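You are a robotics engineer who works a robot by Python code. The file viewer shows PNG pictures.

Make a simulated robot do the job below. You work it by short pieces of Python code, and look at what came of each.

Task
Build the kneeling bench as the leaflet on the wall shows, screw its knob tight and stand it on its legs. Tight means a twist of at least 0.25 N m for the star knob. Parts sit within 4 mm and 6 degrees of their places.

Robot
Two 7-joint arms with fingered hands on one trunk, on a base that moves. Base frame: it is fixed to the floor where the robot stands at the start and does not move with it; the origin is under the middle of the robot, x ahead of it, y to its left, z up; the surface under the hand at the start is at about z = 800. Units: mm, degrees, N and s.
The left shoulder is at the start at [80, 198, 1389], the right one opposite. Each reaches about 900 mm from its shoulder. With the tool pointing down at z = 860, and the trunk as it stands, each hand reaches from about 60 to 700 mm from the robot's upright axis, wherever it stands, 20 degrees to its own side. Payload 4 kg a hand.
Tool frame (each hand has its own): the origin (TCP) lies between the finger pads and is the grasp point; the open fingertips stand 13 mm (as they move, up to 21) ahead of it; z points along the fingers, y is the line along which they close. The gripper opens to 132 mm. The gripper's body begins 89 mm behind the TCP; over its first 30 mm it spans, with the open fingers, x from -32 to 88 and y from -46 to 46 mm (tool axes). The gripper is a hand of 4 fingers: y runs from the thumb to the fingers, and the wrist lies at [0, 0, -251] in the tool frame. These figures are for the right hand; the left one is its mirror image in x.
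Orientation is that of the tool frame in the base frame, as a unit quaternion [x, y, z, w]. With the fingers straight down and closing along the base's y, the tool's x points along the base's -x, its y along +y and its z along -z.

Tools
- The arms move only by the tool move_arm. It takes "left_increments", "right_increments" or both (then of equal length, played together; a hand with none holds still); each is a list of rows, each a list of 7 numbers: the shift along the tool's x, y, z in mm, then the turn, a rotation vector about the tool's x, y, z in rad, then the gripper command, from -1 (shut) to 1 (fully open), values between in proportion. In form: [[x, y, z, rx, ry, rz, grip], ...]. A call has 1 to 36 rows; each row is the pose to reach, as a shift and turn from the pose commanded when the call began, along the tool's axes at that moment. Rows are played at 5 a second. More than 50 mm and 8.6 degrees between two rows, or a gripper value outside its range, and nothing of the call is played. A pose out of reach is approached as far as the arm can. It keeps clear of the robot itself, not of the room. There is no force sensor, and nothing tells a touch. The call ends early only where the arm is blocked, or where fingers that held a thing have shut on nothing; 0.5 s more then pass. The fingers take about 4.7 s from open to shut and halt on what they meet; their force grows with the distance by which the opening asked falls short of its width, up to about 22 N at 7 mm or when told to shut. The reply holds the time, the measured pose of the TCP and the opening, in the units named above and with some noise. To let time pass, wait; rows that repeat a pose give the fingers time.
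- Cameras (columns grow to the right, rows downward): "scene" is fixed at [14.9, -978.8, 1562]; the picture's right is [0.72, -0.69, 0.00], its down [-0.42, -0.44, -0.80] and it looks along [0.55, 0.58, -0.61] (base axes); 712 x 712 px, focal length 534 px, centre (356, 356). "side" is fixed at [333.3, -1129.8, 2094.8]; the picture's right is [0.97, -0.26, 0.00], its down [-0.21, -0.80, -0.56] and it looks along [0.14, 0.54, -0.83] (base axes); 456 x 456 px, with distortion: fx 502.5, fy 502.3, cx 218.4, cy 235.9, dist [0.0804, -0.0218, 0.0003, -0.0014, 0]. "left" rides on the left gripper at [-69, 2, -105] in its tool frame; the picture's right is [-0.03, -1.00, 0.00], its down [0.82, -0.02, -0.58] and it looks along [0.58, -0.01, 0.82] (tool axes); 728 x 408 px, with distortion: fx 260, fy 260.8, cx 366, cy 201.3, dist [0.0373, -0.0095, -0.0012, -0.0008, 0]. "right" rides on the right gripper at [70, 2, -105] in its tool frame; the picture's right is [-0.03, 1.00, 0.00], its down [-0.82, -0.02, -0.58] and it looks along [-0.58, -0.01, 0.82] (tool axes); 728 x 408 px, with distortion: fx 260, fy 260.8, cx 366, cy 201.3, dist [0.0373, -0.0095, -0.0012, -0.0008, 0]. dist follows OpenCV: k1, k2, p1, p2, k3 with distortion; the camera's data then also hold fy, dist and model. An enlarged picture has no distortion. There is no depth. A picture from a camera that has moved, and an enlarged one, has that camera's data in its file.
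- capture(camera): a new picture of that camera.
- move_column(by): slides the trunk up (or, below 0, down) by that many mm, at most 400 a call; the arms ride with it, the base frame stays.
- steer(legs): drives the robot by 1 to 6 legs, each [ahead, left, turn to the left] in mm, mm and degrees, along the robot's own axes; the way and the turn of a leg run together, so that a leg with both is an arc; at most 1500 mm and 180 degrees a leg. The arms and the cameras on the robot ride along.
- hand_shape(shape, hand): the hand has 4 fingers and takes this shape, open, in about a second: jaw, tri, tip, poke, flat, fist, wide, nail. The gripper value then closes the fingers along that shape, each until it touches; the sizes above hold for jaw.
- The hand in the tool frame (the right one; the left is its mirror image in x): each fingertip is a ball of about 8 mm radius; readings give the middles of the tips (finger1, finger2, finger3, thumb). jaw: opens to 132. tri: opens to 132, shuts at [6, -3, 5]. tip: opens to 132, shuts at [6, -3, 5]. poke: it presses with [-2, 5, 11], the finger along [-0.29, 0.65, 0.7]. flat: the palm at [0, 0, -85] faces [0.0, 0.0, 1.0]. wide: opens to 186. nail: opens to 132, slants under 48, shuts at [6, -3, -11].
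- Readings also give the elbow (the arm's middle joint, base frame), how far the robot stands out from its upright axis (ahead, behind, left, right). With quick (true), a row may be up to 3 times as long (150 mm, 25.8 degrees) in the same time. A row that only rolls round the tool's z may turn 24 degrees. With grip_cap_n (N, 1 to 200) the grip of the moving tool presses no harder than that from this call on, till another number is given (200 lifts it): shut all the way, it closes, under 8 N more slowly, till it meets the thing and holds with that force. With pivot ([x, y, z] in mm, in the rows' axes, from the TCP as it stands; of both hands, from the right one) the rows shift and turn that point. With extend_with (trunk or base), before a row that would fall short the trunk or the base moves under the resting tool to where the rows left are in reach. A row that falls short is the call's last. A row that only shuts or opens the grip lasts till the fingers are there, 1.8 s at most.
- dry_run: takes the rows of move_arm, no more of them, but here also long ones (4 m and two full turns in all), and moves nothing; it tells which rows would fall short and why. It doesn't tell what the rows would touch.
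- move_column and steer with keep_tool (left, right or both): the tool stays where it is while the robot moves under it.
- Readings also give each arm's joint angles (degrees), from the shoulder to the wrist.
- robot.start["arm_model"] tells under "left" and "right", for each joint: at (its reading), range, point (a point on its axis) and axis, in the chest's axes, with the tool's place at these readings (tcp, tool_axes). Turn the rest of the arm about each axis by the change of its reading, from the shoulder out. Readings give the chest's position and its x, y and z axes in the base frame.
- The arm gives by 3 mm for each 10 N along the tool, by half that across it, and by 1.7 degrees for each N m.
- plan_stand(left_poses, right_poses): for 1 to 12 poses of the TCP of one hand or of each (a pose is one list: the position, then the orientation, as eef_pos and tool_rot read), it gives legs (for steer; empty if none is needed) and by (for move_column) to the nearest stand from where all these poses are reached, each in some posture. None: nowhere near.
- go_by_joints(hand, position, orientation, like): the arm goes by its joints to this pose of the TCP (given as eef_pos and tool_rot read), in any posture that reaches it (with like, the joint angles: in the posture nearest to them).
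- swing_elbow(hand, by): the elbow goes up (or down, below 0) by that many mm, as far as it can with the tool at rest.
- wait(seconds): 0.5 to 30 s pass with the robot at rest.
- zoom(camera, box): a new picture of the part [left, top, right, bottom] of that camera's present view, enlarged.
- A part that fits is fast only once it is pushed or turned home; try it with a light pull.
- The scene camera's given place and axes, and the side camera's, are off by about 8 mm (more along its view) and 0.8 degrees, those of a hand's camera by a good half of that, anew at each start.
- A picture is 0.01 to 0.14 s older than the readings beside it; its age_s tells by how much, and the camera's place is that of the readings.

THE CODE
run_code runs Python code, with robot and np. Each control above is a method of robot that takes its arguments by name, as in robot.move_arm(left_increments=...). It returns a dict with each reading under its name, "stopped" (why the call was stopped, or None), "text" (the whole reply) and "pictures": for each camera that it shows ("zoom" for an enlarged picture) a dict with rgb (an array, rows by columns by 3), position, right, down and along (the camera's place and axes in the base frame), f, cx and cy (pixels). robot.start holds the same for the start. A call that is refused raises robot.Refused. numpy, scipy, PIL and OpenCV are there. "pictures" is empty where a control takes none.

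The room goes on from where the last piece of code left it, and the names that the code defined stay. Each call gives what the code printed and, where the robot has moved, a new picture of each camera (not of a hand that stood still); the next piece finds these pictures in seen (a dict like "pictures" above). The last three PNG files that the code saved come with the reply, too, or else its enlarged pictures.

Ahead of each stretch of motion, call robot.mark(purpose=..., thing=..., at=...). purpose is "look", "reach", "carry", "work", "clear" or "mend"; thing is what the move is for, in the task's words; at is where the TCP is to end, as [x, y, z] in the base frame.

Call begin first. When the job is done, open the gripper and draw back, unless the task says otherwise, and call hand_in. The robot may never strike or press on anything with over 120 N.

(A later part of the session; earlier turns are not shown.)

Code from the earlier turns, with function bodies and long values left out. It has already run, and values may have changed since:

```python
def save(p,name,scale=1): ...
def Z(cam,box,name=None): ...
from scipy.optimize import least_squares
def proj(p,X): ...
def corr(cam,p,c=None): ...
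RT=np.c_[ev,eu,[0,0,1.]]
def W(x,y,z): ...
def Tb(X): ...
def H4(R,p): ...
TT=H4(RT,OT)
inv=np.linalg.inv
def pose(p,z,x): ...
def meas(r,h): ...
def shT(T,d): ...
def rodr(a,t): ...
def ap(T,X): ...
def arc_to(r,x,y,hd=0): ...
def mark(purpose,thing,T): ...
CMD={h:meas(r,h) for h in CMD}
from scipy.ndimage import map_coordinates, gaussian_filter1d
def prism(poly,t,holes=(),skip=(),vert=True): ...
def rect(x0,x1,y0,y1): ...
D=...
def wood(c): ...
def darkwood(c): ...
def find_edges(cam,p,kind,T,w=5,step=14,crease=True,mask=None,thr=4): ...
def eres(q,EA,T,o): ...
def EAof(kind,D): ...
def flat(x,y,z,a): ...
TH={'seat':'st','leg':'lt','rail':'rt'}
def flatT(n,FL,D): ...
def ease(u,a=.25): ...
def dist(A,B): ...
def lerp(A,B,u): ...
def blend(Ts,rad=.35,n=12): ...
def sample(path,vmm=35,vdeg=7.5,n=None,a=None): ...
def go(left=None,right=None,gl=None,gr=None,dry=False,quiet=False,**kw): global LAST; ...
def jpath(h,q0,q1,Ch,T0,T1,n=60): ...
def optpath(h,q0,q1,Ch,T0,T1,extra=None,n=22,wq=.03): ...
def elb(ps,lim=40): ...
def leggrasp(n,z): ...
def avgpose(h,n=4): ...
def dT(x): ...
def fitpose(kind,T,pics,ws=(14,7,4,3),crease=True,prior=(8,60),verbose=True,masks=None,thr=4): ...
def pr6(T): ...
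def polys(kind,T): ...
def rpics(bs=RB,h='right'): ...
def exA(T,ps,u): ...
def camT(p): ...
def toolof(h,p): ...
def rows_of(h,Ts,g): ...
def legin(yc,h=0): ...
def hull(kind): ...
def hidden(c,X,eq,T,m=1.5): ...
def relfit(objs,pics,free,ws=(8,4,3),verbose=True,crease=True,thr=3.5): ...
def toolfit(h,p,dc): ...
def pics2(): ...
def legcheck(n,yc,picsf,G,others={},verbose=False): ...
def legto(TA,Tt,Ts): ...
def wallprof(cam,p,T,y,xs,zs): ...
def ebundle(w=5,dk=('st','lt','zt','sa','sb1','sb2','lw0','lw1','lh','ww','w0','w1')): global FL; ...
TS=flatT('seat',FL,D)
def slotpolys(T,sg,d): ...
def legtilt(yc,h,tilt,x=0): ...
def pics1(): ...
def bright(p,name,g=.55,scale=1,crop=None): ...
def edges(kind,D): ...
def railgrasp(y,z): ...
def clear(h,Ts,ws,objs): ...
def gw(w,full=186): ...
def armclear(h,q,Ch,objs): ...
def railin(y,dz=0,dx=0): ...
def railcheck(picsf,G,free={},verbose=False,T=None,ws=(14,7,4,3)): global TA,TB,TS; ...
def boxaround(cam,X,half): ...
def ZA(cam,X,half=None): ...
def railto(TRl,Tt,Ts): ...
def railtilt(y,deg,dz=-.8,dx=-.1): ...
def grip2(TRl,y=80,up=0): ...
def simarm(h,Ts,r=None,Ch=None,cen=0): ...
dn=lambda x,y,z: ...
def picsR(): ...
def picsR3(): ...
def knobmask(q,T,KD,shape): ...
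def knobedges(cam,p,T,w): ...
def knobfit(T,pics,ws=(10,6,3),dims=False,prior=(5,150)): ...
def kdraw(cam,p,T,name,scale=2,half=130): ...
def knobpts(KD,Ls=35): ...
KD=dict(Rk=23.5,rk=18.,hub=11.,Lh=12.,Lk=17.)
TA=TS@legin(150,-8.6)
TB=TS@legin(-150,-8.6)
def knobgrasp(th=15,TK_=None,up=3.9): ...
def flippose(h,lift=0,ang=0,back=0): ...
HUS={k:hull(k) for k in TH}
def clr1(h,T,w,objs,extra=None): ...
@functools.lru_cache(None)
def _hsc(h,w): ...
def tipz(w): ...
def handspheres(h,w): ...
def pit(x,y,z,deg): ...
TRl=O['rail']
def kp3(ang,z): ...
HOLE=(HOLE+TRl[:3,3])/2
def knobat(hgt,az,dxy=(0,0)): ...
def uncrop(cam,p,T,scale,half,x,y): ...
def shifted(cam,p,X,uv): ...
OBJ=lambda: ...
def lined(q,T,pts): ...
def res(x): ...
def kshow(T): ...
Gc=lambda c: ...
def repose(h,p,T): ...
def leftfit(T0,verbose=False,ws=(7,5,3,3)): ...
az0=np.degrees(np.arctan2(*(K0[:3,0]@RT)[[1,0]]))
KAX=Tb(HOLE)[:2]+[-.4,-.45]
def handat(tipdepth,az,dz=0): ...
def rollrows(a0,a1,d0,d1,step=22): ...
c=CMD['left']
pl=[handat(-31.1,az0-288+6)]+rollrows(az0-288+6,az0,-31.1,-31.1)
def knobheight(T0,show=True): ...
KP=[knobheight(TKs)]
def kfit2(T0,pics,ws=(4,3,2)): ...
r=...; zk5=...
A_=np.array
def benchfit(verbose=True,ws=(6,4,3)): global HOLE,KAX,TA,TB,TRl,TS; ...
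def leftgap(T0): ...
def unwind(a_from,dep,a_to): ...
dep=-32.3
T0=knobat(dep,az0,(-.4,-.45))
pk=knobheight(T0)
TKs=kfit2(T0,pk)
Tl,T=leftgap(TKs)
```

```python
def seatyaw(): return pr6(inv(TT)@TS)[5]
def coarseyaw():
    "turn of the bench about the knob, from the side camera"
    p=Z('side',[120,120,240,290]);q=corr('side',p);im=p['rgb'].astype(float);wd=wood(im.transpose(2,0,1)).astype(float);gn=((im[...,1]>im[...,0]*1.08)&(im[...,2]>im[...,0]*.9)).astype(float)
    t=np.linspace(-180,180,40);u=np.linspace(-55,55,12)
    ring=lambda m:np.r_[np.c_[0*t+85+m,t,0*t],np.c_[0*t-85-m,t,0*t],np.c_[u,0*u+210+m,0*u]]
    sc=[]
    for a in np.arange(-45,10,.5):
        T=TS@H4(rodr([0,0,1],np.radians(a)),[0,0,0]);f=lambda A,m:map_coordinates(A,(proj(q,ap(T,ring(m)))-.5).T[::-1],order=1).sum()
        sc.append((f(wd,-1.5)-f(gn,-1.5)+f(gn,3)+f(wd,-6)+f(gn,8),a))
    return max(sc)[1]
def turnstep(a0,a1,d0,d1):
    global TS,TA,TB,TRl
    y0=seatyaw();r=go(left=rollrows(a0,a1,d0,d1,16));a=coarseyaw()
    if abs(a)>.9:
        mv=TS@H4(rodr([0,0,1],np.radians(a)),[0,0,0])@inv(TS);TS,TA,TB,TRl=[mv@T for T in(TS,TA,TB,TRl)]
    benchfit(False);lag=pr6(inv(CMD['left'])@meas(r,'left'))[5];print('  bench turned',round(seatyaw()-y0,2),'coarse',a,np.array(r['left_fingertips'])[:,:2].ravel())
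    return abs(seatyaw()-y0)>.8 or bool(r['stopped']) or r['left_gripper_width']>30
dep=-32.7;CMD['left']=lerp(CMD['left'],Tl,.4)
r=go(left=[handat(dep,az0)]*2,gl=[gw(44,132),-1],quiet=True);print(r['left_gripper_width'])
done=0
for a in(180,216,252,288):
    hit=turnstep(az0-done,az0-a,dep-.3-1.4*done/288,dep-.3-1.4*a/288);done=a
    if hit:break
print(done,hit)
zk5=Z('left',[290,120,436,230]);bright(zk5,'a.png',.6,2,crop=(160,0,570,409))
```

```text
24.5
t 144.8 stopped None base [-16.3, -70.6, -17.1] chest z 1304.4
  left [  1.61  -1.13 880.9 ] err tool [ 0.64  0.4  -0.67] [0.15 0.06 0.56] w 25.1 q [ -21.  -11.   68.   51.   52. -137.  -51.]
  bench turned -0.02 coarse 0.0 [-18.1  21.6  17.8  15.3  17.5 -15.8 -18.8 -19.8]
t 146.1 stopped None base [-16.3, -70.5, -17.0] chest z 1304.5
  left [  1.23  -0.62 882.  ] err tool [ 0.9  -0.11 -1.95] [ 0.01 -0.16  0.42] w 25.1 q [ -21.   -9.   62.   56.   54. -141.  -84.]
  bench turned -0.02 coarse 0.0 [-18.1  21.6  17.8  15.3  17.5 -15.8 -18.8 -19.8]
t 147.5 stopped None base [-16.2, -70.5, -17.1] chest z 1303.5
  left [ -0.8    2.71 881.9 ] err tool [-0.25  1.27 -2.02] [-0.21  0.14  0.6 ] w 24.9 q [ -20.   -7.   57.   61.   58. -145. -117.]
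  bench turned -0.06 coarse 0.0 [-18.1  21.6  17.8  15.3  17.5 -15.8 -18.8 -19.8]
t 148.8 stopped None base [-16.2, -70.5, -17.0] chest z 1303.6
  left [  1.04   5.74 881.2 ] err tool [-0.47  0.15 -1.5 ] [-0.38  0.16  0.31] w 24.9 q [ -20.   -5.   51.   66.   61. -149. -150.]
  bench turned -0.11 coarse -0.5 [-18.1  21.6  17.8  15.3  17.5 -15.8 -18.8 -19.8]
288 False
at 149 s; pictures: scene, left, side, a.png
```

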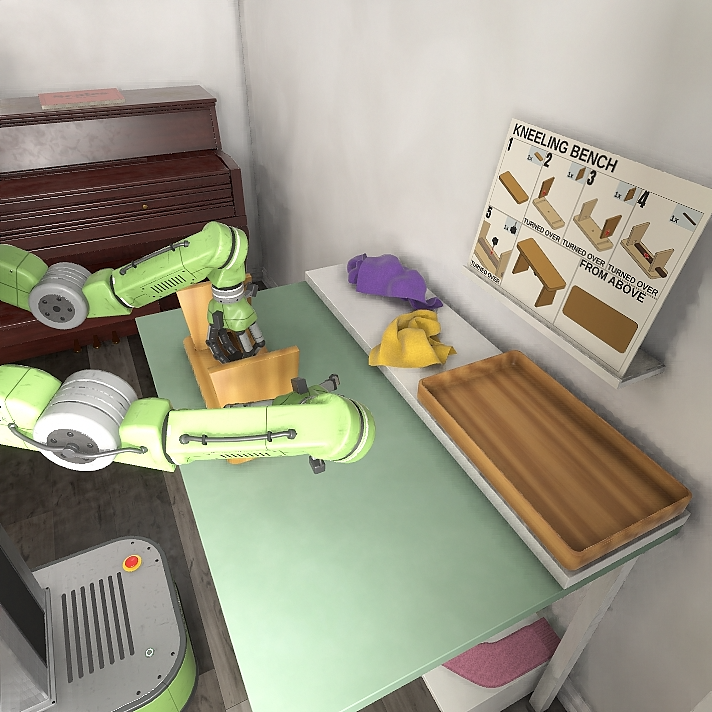

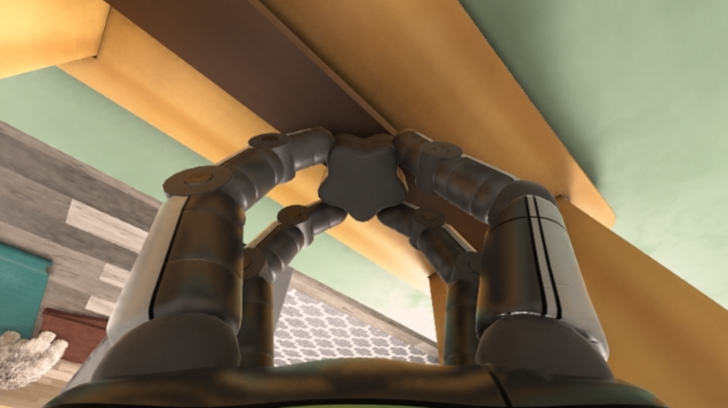

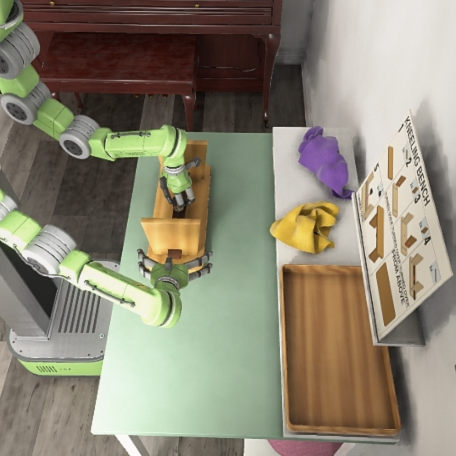

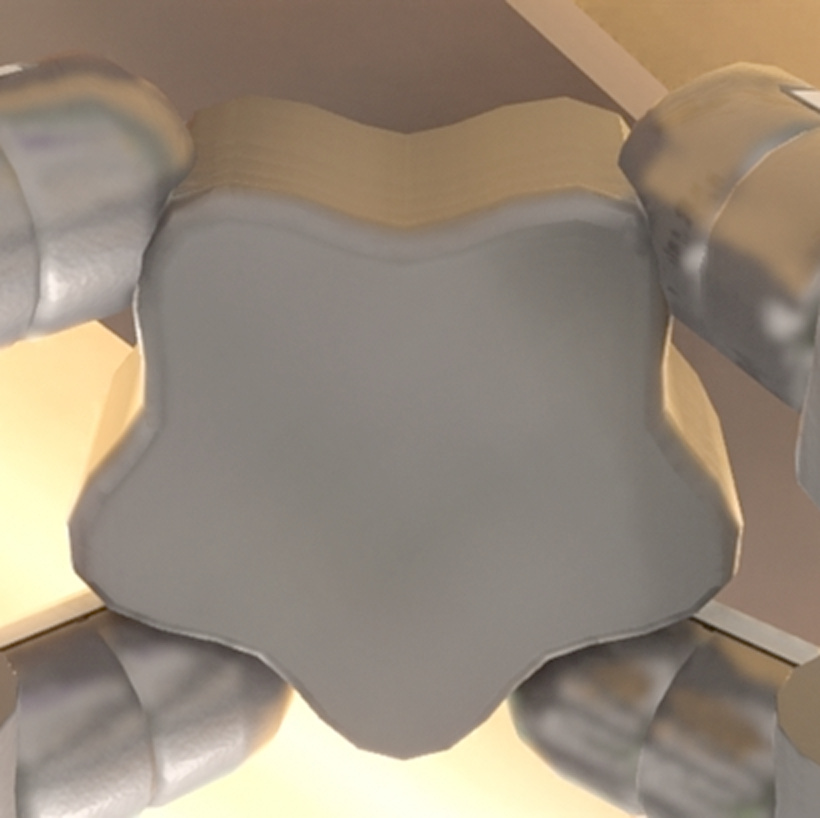

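```python
benchfit(ws=(9,6,4,3));dep=-33.9
unwind(az0-288,dep,az0)
benchfit();T0=knobat(dep,az0,(-.4,-.45));pk=knobheight(T0);TKs=kfit2(T0,pk);Tl,T=leftgap(TKs)
```

```text
seat [  2.01   9.58 822.83   0.    -0.    -0.43]  A [ 0.72 -8.59  3.16  0.08 -0.27  0.15]  B [-0.15 -8.62  2.49  0.31 -0.08 -0.05]  rail [ 0.55 -3.19 29.76 -0.12 -0.09 -0.13]
t 153.7 stopped None base [-16.2, -70.5, -17.1] chest z 1302.0
  left [  2.24   9.81 881.1 ] err tool [ 0.04  0.16 -0.9 ] [-0.06  0.15 -0.36] w 47.8 q [ -20.  -18.   92.   24.   41. -121.  118.]
 seat [  2.02  10.08 822.83   0.    -0.    -0.43]  A [ 0.68 -8.6   3.47  0.1  -0.38  0.18]  B [-0.12 -8.61  2.82  0.36 -0.08 -0.03]  rail [ 0.51  2.43 29.76 -0.12 -0.05 -0.12]
knob tip depth -35.89 az -32.4 [15, 13]
  knob fit [111] 0.49
 left cam: tip [ -0.98  -1.59 -33.49] az -31.39138847410713 head in tool [[-1.31 -3.92  5.11]] tool-cmd [ 1.51  2.95 -0.02 -0.05  0.02 -0.04]
at 154 s; pictures: scene, left, side, b.png, c.png, a.png
```

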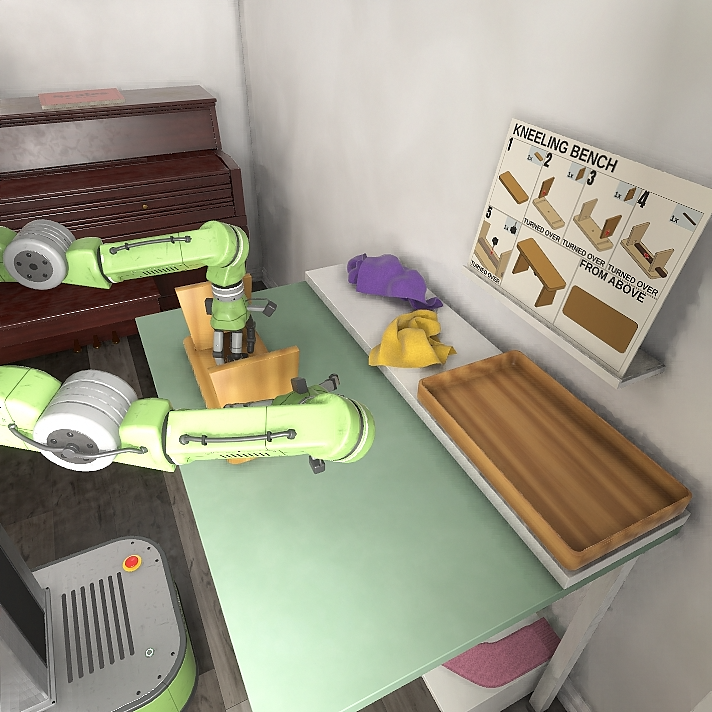

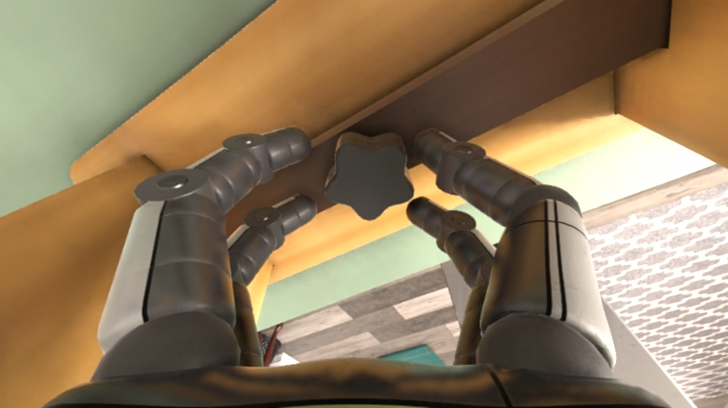

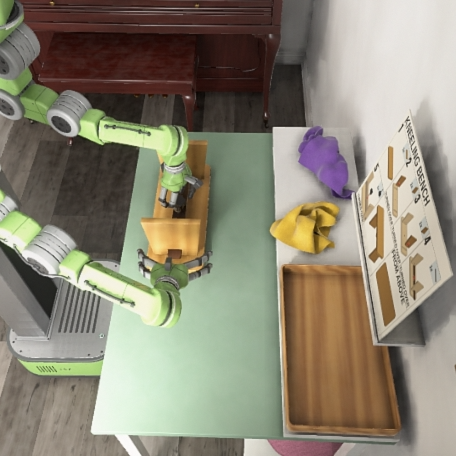

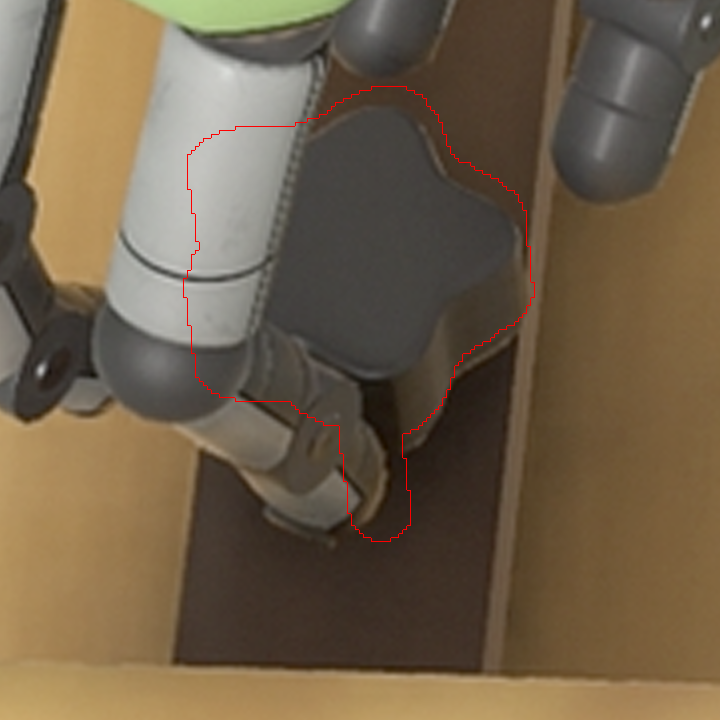

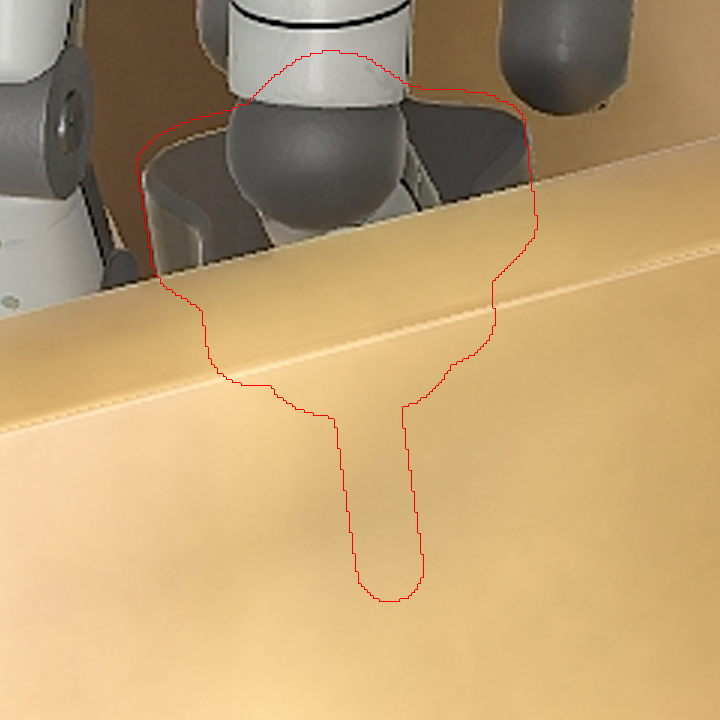

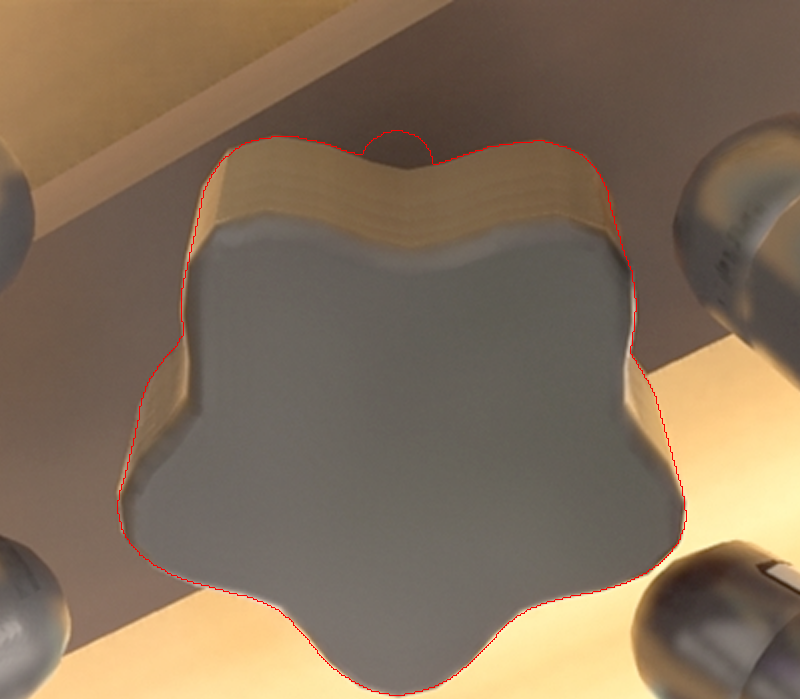

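```python
REL={'seat':('seat',np.eye(4)),'A':('leg',legin(150,-8.6)@H4(np.eye(3),[.6,0,.2])),'B':('leg',legin(-150,-8.6)@H4(np.eye(3),[-.1,0,0])),'rail':('rail',H4(np.eye(3),[.5,.4,29.77]))}
HREL=np.array([.57,.5,29.77])
def rigidfit(T,pics,ws=(8,5,3),planar=True,verbose=False):
    EA={k:EAof(k,D) for k in TH}
    for w in ws:
        EO=[];objs={n:(k,T@G) for n,(k,G) in REL.items()}
        for c,p in pics:
            cp=corr(c,p)['position']
            for n,(k,To) in objs.items():
                def mask(e,t,u):
                    X=ap(To,EA[k][e,0]+t*(EA[k][e,1]-EA[k][e,0]))[0]
                    return not any(hidden(cp,X,HUS[k2],T2) for n2,(k2,T2) in objs.items() if n2!=n)
                o=find_edges(c,p,k,To,w,step=10,mask=mask,thr=3.5)
                if len(o):EO.append((corr(c,p),n,o))
        mk=(lambda x:T@dT([x[0],x[1],0,0,0,x[2]])) if planar else (lambda x:T@dT(x))
        def res(x):
            r=np.concatenate([eres(q,EA[REL[n][0]],mk(x)@REL[n][1],o) for q,n,o in EO]);sg=max(.6,w/5);return np.sign(r)*np.sqrt(np.log1p((r/sg)**2))*sg
        s=least_squares(res,np.zeros(3 if planar else 6));T=mk(s.x)
    if verbose:print('  rigid',len(s.fun),round(float(np.median(np.abs(s.fun))),2))
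    return T
def setbench(T):
    global TS,TA,TB,TRl,HOLE
    TS=T;TA=T@REL['A'][1];TB=T@REL['B'][1];TRl=T@REL['rail'][1];HOLE=ap(T,HREL)[0]
def benchfit(verbose=True,ws=(8,5,3)):
    ps=[ZA('scene',W(0,-150,950),60),ZA('side',W(0,-130,860)),ZA('side',W(0,120,850)),ZA('scene',W(0,140,890)),ZA('side',W(0,150,950))]
    setbench(rigidfit(TS,ps,ws,verbose=verbose))
    if verbose:print(' bench',pr6(inv(TT)@TS))
setbench(shT(TS,[0,-3,0]));benchfit()
T0=knobat(-33.6,az0,(-.5,-.45));pk=knobheight(T0);TKs=kfit2(T0,pk);Tl,T=leftgap(TKs)
```

```text
rigid 732 0.28
 bench [  1.96   6.36 822.83   0.    -0.    -0.42]
knob tip depth -33.5 az -29.8 [16, 18]
  knob fit [112] 0.48
 left cam: tip [ -0.62  -0.24 -33.62] az -31.392892899063135 head in tool [[-1.34 -3.9   5.02]] tool-cmd [-0.03  1.1   0.2   0.03  0.35 -0.03]
at 154 s; pictures: b.png, c.png, a.png
```

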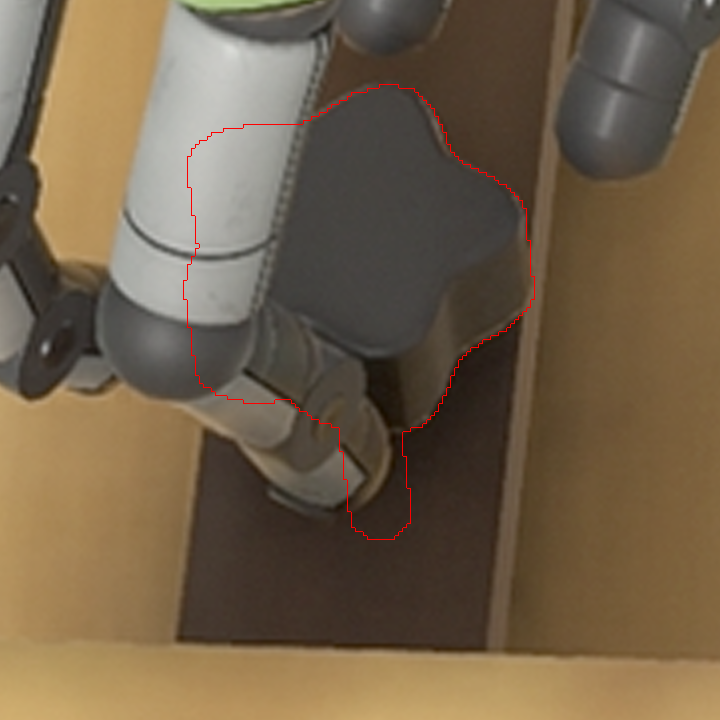

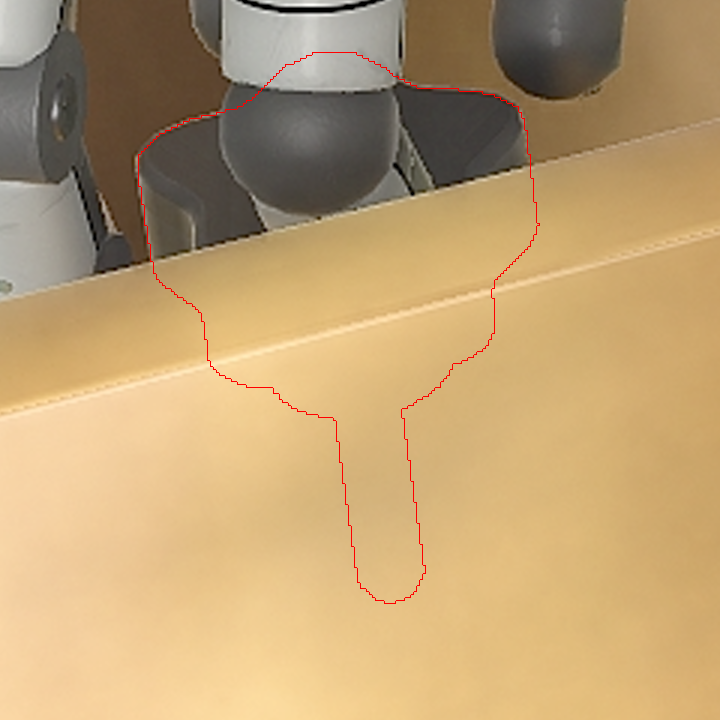

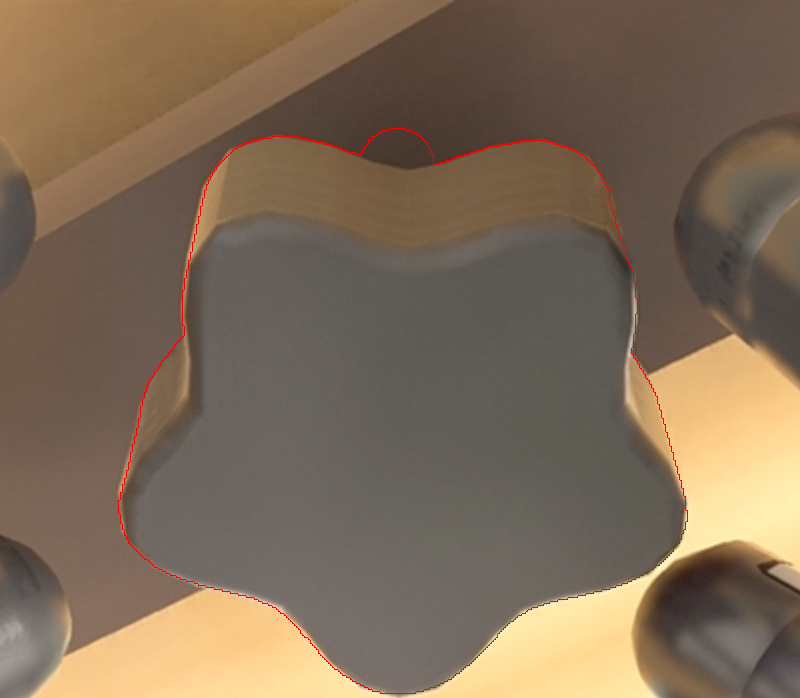

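```python
KAX=Tb(HOLE)[:2]+[-.55,-.3];dep=-33.6;CMD['left']=lerp(CMD['left'],Tl,.6)
r=go(left=[handat(dep,az0)]*2,gl=[gw(46,132),-1],quiet=True);print(r['left_gripper_width'])
done=0
for a in(60,98,136,174,212,250,288):
    hit=turnstep(az0-done,az0-a,dep-.3-done/288,dep-.3-a/288);done=a
    if hit:break
print(done,hit,pr6(inv(TT)@TS))
zk5=Z('left',[290,120,436,230]);bright(zk5,'a.png',.6,2,crop=(160,0,570,409))
```

```text
25.2
t 157.3 stopped None base [-16.1, -70.5, -17.1] chest z 1298.8
  left [  0.8    8.39 880.6 ] err tool [ 1.8  -1.23 -0.6 ] [0.03 0.16 0.35] w 25.3 q [ -20.  -17.   86.   33.   44. -126.   61.]
  bench turned 0.0 coarse 0.0 [-17.8  20.9  17.9  15.1  18.4 -14.4 -19.1 -19.9]
t 158.4 stopped None base [-16.2, -70.5, -17.1] chest z 1298.8
  left [  4.15   7.81 879.9 ] err tool [ 2.35  0.87 -0.04] [-0.24  0.41  0.19] w 25.3 q [ -20.  -16.   81.   38.   46. -129.   25.]
  bench turned -0.01 coarse 0.5 [-18.   21.6  17.9  15.1  18.4 -14.4 -19.1 -19.9]
t 159.6 stopped None base [-16.2, -70.6, -17.1] chest z 1299.2
  left [  2.6    6.14 881.2 ] err tool [ 0.51  0.54 -1.47] [-0.11  0.12 -0.05] w 25.2 q [ -20.  -15.   76.   43.   48. -132.  -10.]
  bench turned -0.03 coarse 0.5 [-18.   21.6  17.9  15.1  18.4 -14.4 -19.1 -19.9]
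t 160.9 stopped None base [-16.2, -70.6, -17.1] chest z 1296.4
  left [  3.89   5.09 881.2 ] err tool [ 2.36  0.49 -1.6 ] [-0.13  0.3   0.29] w 24.9 q [ -20.  -13.   71.   50.   52. -137.  -45.]
  bench turned -0.01 coarse 0.5 [-18.   21.6  17.9  15.1  18.4 -14.4 -19.1 -19.9]
t 162.2 stopped None base [-16.3, -70.5, -17.0] chest z 1296.7
  left [  3.51   4.97 881.  ] err tool [ 2.1  -0.67 -1.53] [-0.18  0.31 -0.04] w 24.5 q [ -20.  -10.   65.   55.   55. -141.  -80.]
  bench turned -0.02 coarse 0.0 [-18.   21.6  17.9  15.1  18.4 -14.4 -19.1 -19.9]
t 163.5 stopped None base [-16.2, -70.5, -17.0] chest z 1296.7
  left [  1.01   5.2  881.3 ] err tool [ 1.53  0.67 -1.96] [0.   0.   0.24] w 24.4 q [ -20.   -8.   59.   61.   58. -146. -115.]
  bench turned -0.02 coarse 0.0 [-18.   21.6  17.9  15.1  18.4 -14.4 -19.1 -19.9]
t 164.8 stopped None base [-16.2, -70.5, -17.0] chest z 1296.6
  left [  2.     6.68 880.7 ] err tool [-0.09  0.08 -1.5 ] [-0.04  0.23  0.31] w 24.4 q [ -20.   -5.   53.   66.   62. -150. -149.]
  bench turned -0.05 coarse 0.0 [-18.   21.6  17.9  15.1  18.4 -14.4 -19.1 -19.9]
288 False [  1.83   7.55 822.83   0.    -0.    -0.56]
at 165 s; pictures: scene, left, side, a.png
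```

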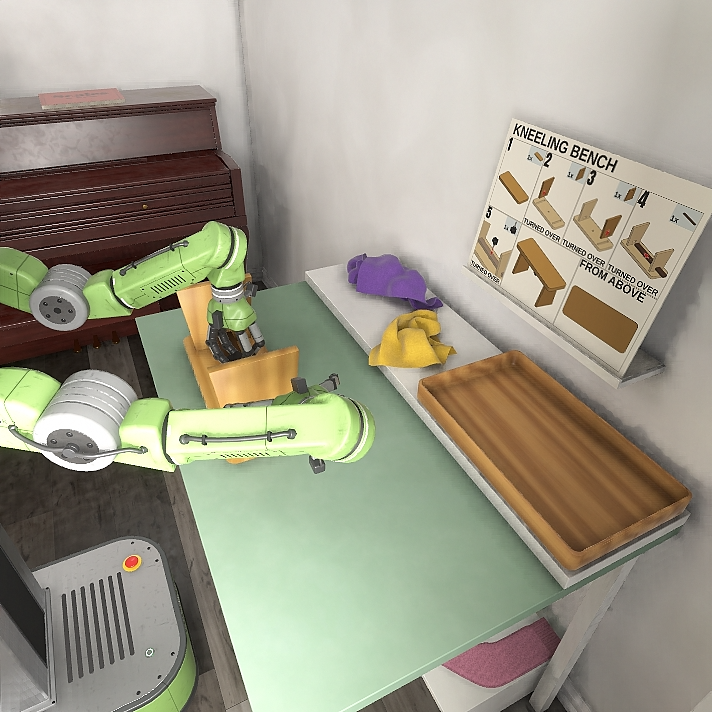

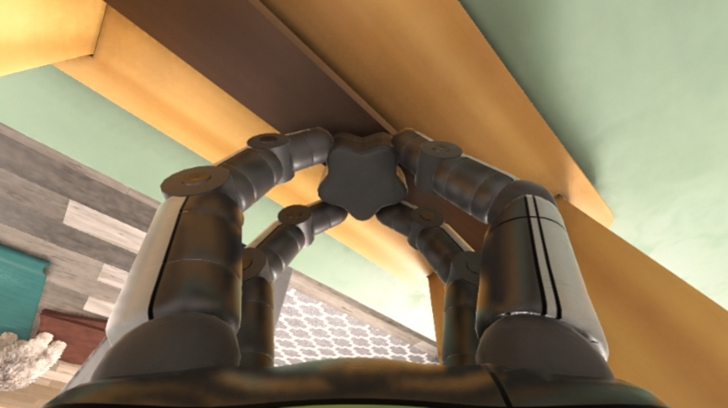

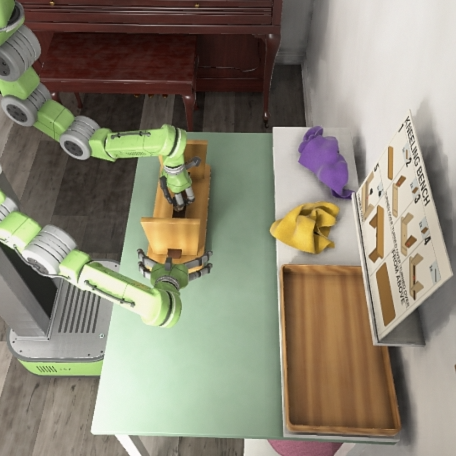

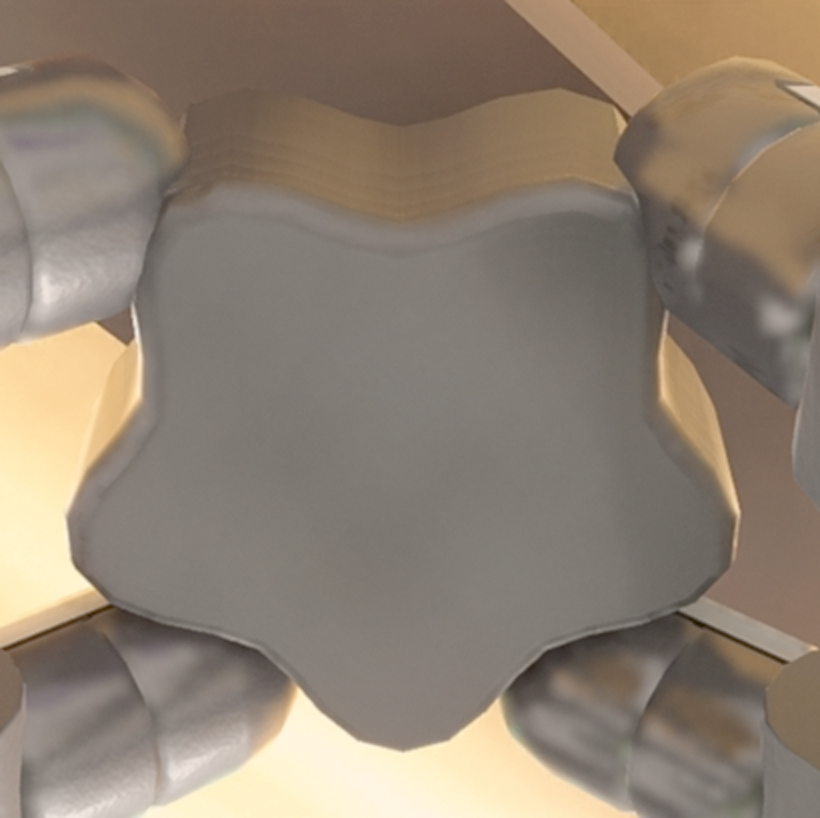

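```python
KAX=Tb(HOLE)[:2]+[-.55,-.3];dep=-34.6
unwind(az0-288,dep,az0)
benchfit();T0=knobat(dep,az0,(-.5,-.45));pk=knobheight(T0);TKs=kfit2(T0,pk);Tl,T=leftgap(TKs)
```

```text
t 170.0 stopped None base [-16.2, -70.5, -17.1] chest z 1294.9
  left [  1.56   8.01 880.5 ] err tool [ 0.39  0.08 -1.  ] [-0.16  0.2   0.04] w 47.6 q [ -20.  -18.   94.   22.   41. -120.  118.]
  rigid 712 0.27
 bench [  1.82   7.52 822.83   0.    -0.    -0.56]
knob tip depth -34.43 az -30.1 [14, 17]
  knob fit [109] 0.47
 left cam: tip [ -0.65  -0.11 -34.64] az -31.432672381179305 head in tool [[0.35 0.2  4.42]] tool-cmd [-0.19 -0.23  1.13 -0.02  0.26  0.02]
at 170 s; pictures: scene, left, side, b.png, c.png, a.png
```

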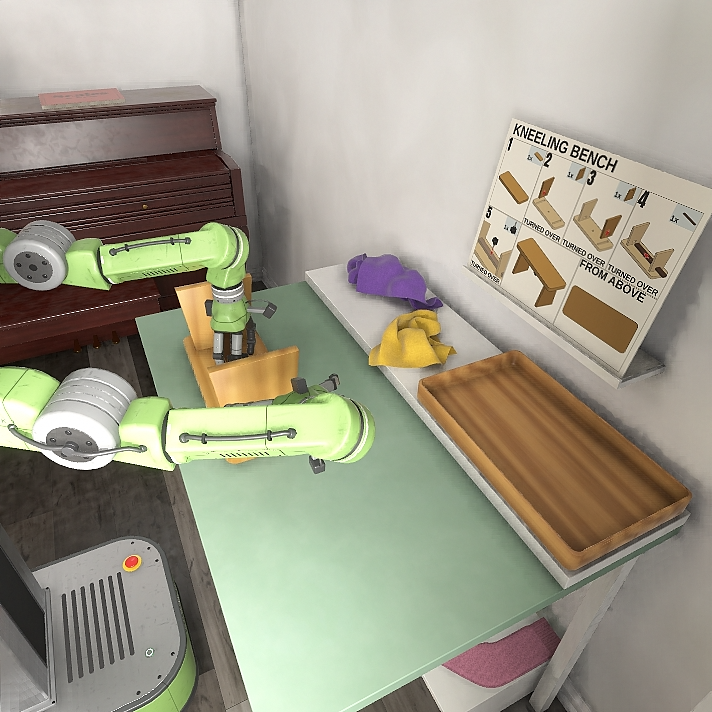

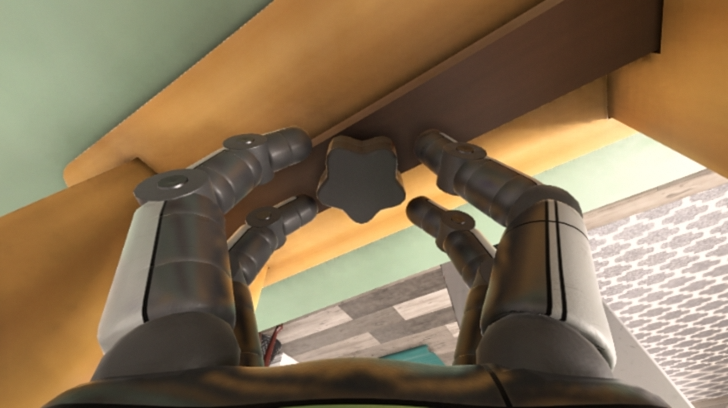

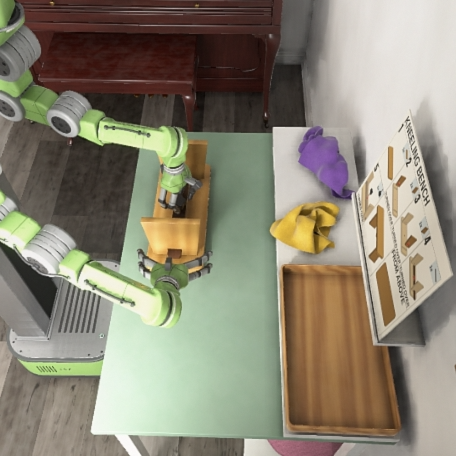

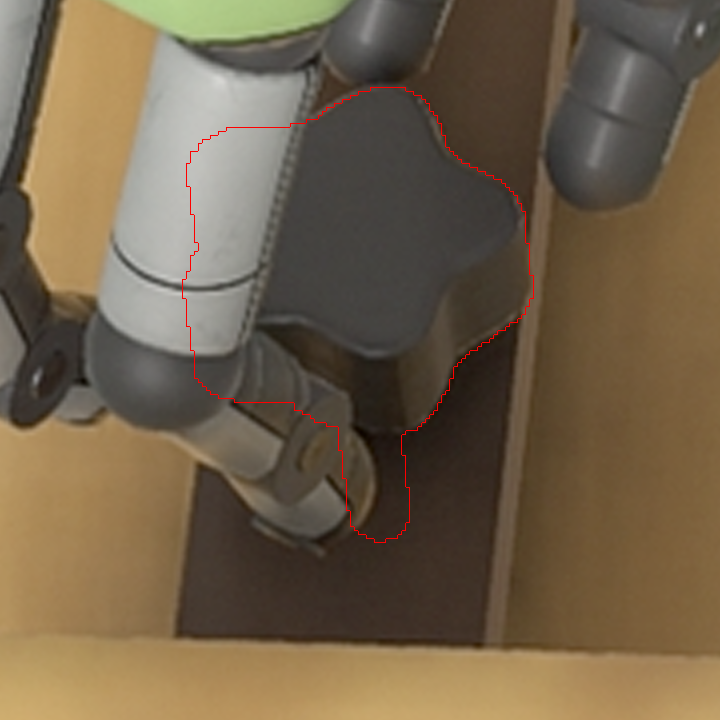

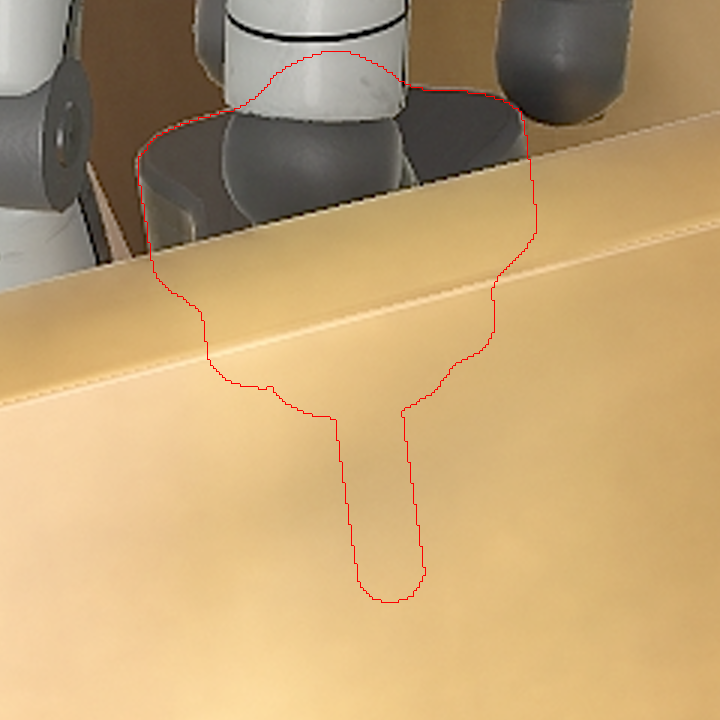

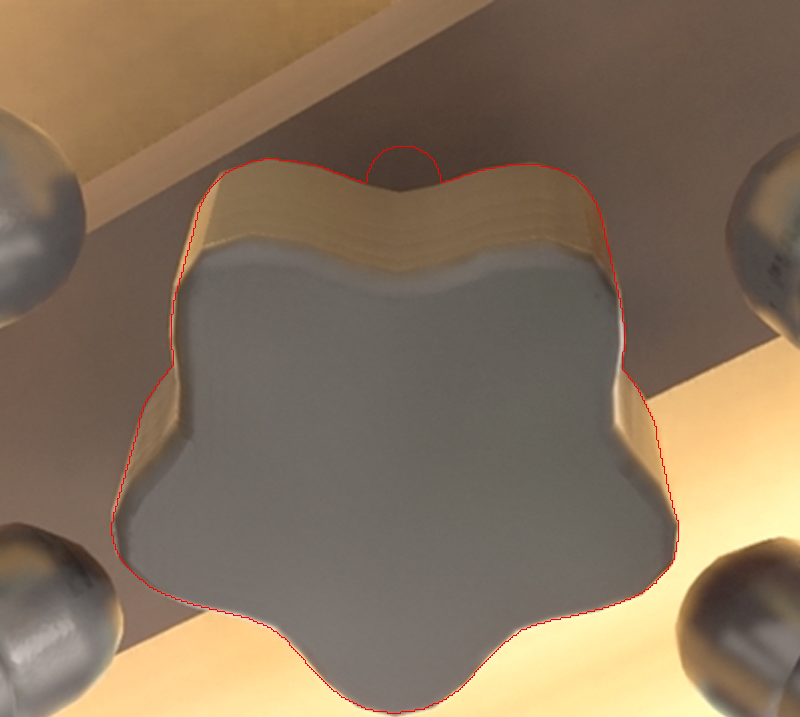

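```python
KAX=Tb(HOLE)[:2]+[-.55,-.3];CMD['left']=lerp(CMD['left'],Tl,.6)
r=go(left=[handat(dep,az0)]*2,gl=[gw(44,132),-1],quiet=True);print(r['left_gripper_width'])
done=0
for a in np.linspace(0,288,11)[1:]:
    hit=turnstep(az0-done,az0-a,dep-.3-done/288,dep-.3-a/288);done=a
    if hit:break
print(done,hit,pr6(inv(TT)@TS))
zk5=Z('left',[290,120,436,230]);bright(zk5,'a.png',.6,2,crop=(160,0,570,409))
```

```text
23.1
t 173.0 stopped None base [-16.2, -70.5, -17.0] chest z 1293.1
  left [  0.68   8.46 880.2 ] err tool [ 1.22 -0.65 -1.1 ] [-0.16 -0.02  0.16] w 23.0 q [ -20.  -18.   91.   27.   43. -123.   91.]
  bench turned 0.0 coarse 0.0 [-18.4  21.3  17.9  14.9  18.2 -15.8 -18.8 -20.2]
t 174.1 stopped None base [-16.2, -70.5, -17.0] chest z 1290.8
  left [  1.78   8.29 880.7 ] err tool [ 0.58 -0.06 -1.7 ] [-0.12 -0.23 -0.04] w 23.3 q [ -20.  -17.   85.   35.   46. -128.   65.]
  bench turned 0.0 coarse 0.0 [-18.4  21.3  17.9  14.9  18.2 -15.8 -18.8 -20.2]
t 175.4 stopped None base [-16.2, -70.6, -17.1] chest z 1290.8
  left [  2.35   8.17 880.5 ] err tool [ 0.63  0.24 -1.6 ] [-0.4   0.09  0.05] w 23.8 q [ -20.  -17.   82.   39.   48. -131.   38.]
  bench turned -0.0 coarse 0.0 [-18.4  21.3  17.9  14.9  18.2 -15.8 -18.8 -20.2]
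t 176.7 stopped None base [-16.2, -70.6, -17.1] chest z 1290.8
  left [  2.83   8.95 879.7 ] err tool [ 1.5 -0.5 -0.9] [-0.11 -0.01  0.08] w 23.4 q [ -20.  -15.   78.   43.   50. -134.   11.]
  bench turned -0.04 coarse 0.5 [-18.4  21.3  17.9  14.9  18.2 -15.8 -18.8 -20.2]
t 178.2 stopped None base [-16.2, -70.6, -17.1] chest z 1290.7
  left [  2.86   8.54 879.6 ] err tool [ 1.07 -0.75 -0.9 ] [-0.43  0.28 -0.  ] w 23.6 q [ -20.  -14.   72.   49.   52. -138.  -15.]
  bench turned -0.02 coarse -0.5 [-18.4  21.3  17.9  14.9  18.2 -15.8 -18.8 -20.2]
t 179.5 stopped None base [-16.2, -70.5, -17.1] chest z 1290.7
  left [  2.63   6.99 880.1 ] err tool [ 1.02  0.33 -1.5 ] [-0.13  0.3   0.26] w 23.6 q [ -20.  -12.   68.   53.   54. -141.  -42.]
  bench turned 0.0 coarse 0.0 [-18.4  21.3  17.9  14.9  18.2 -15.8 -18.8 -20.2]
t 180.8 stopped None base [-16.2, -70.6, -17.1] chest z 1290.7
  left [  2.22   6.65 879.9 ] err tool [ 1.08  0.34 -1.4 ] [-0.28  0.2   0.16] w 23.6 q [ -20.  -10.   64.   57.   57. -144.  -68.]
  bench turned -0.0 coarse 0.0 [-18.4  21.3  17.9  14.9  18.2 -15.8 -18.8 -20.2]
t 182.1 stopped None base [-16.3, -70.5, -17.1] chest z 1291.3
  left [  0.82   6.09 879.4 ] err tool [ 1.48  1.23 -1.  ] [0.   0.   0.21] w 23.6 q [ -20.   -8.   59.   61.   60. -147.  -94.]
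  bench turned -0.0 coarse 0.0 [-18.4  21.3  17.9  14.9  18.  -13.9 -18.8 -20.2]
t 183.4 stopped None base [-16.2, -70.6, -17.1] chest z 1291.3
  left [  0.49   8.08 879.5 ] err tool [ 0.15  1.4  -1.2 ] [0.11 0.31 0.22] w 23.6 q [ -20.   -6.   55.   66.   63. -151. -120.]
  bench turned -0.04 coarse -0.5 [-18.4  21.3  17.9  14.9  18.  -15.8 -18.8 -20.2]
t 184.7 stopped None base [-16.2, -70.5, -17.0] chest z 1294.8
  left [  1.15   7.35 880.2 ] err tool [ 0.77  0.17 -2.  ] [-0.25  0.07  0.2 ] w 23.6 q [ -20.   -4.   51.   68.   64. -152. -147.]
  bench turned -0.04 coarse 0.0 [-18.4  21.3  17.9  14.9  18.  -15.8 -18.2 -20.6]
288.0 False [  1.72   9.28 822.83   0.    -0.    -0.69]
at 185 s; pictures: scene, left, side, a.png
```

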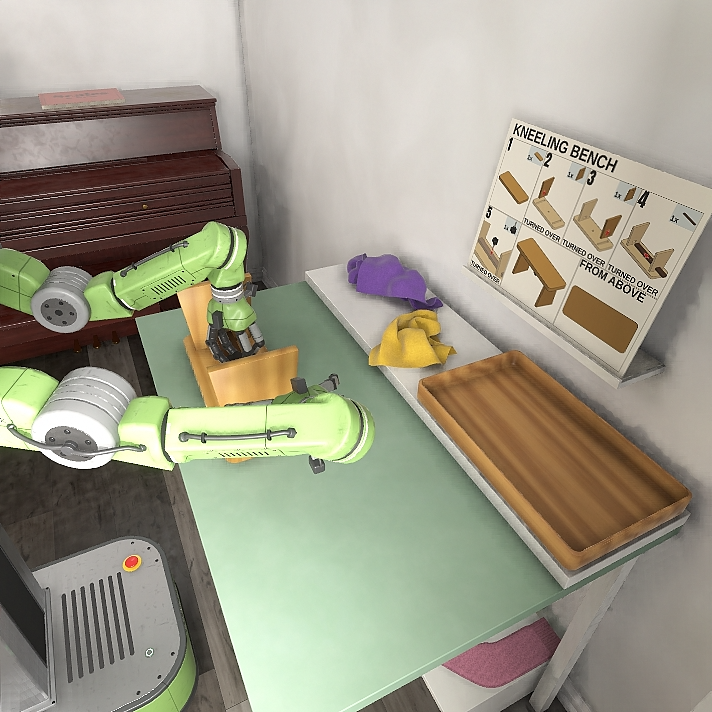

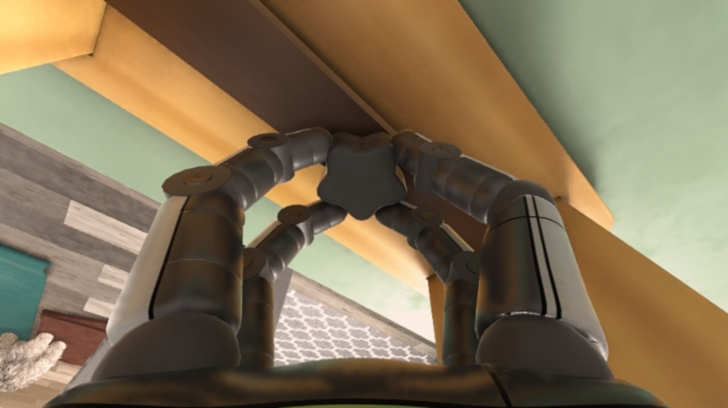

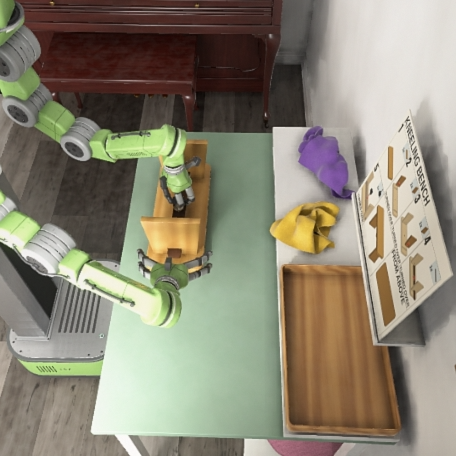

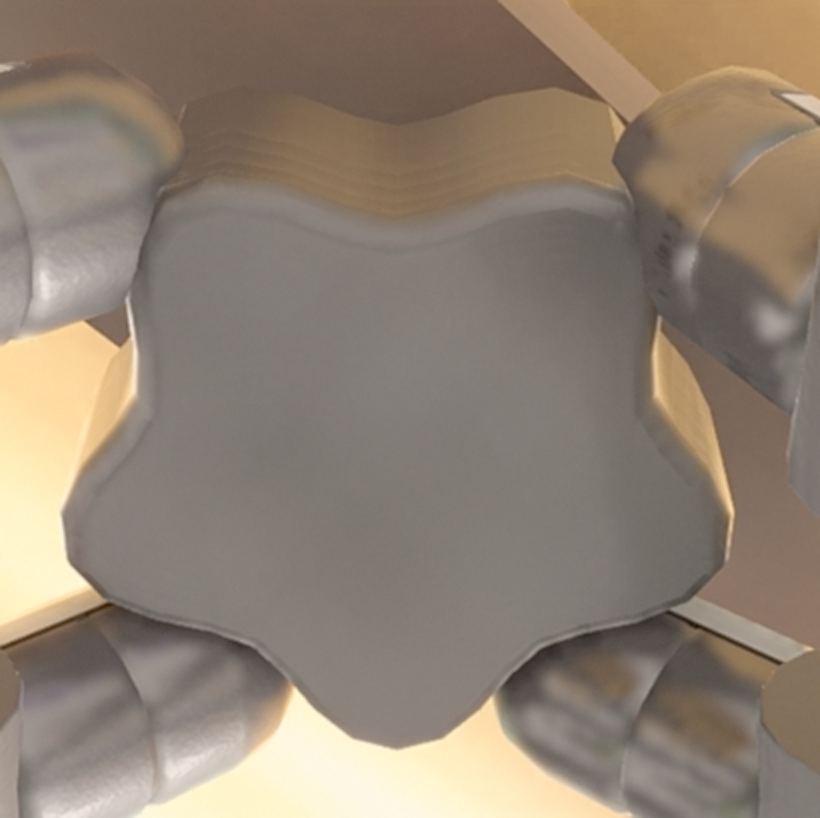

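```python
KAX=Tb(HOLE)[:2]+[-.55,-.3];dep=-35.5
unwind(az0-288,dep,az0)
benchfit();T0=knobat(dep,az0,(-.5,-.45));pk=knobheight(T0,False);TKs=kfit2(T0,pk);Tl,T=leftgap(TKs)
Z('right',[320,0,470,85],'b.png');save(ZA('side',W(0,120,850))[1],'c.png')
```

```text
t 189.6 stopped None base [-16.2, -70.5, -17.1] chest z 1292.0
  left [  1.99  10.57 881.3 ] err tool [ 0.38  1.06 -2.7 ] [-0.3  -0.11 -0.06] w 47.5 q [ -20.  -19.   96.   20.   40. -120.  117.]
  rigid 725 0.27
 bench [  1.72   9.28 822.83   0.    -0.    -0.69]
knob tip depth -34.95 az -30.8 [15, 18]
  knob fit [109] 0.52
 left cam: tip [ -0.75  -0.25 -35.7 ] az -31.140660183697527 head in tool [[-0.3  -0.41  6.74]] tool-cmd [ 0.5   0.3  -1.04 -0.18 -0.04  0.1 ]
at 190 s; pictures: scene, left, side, a.png, b.png, c.png
```

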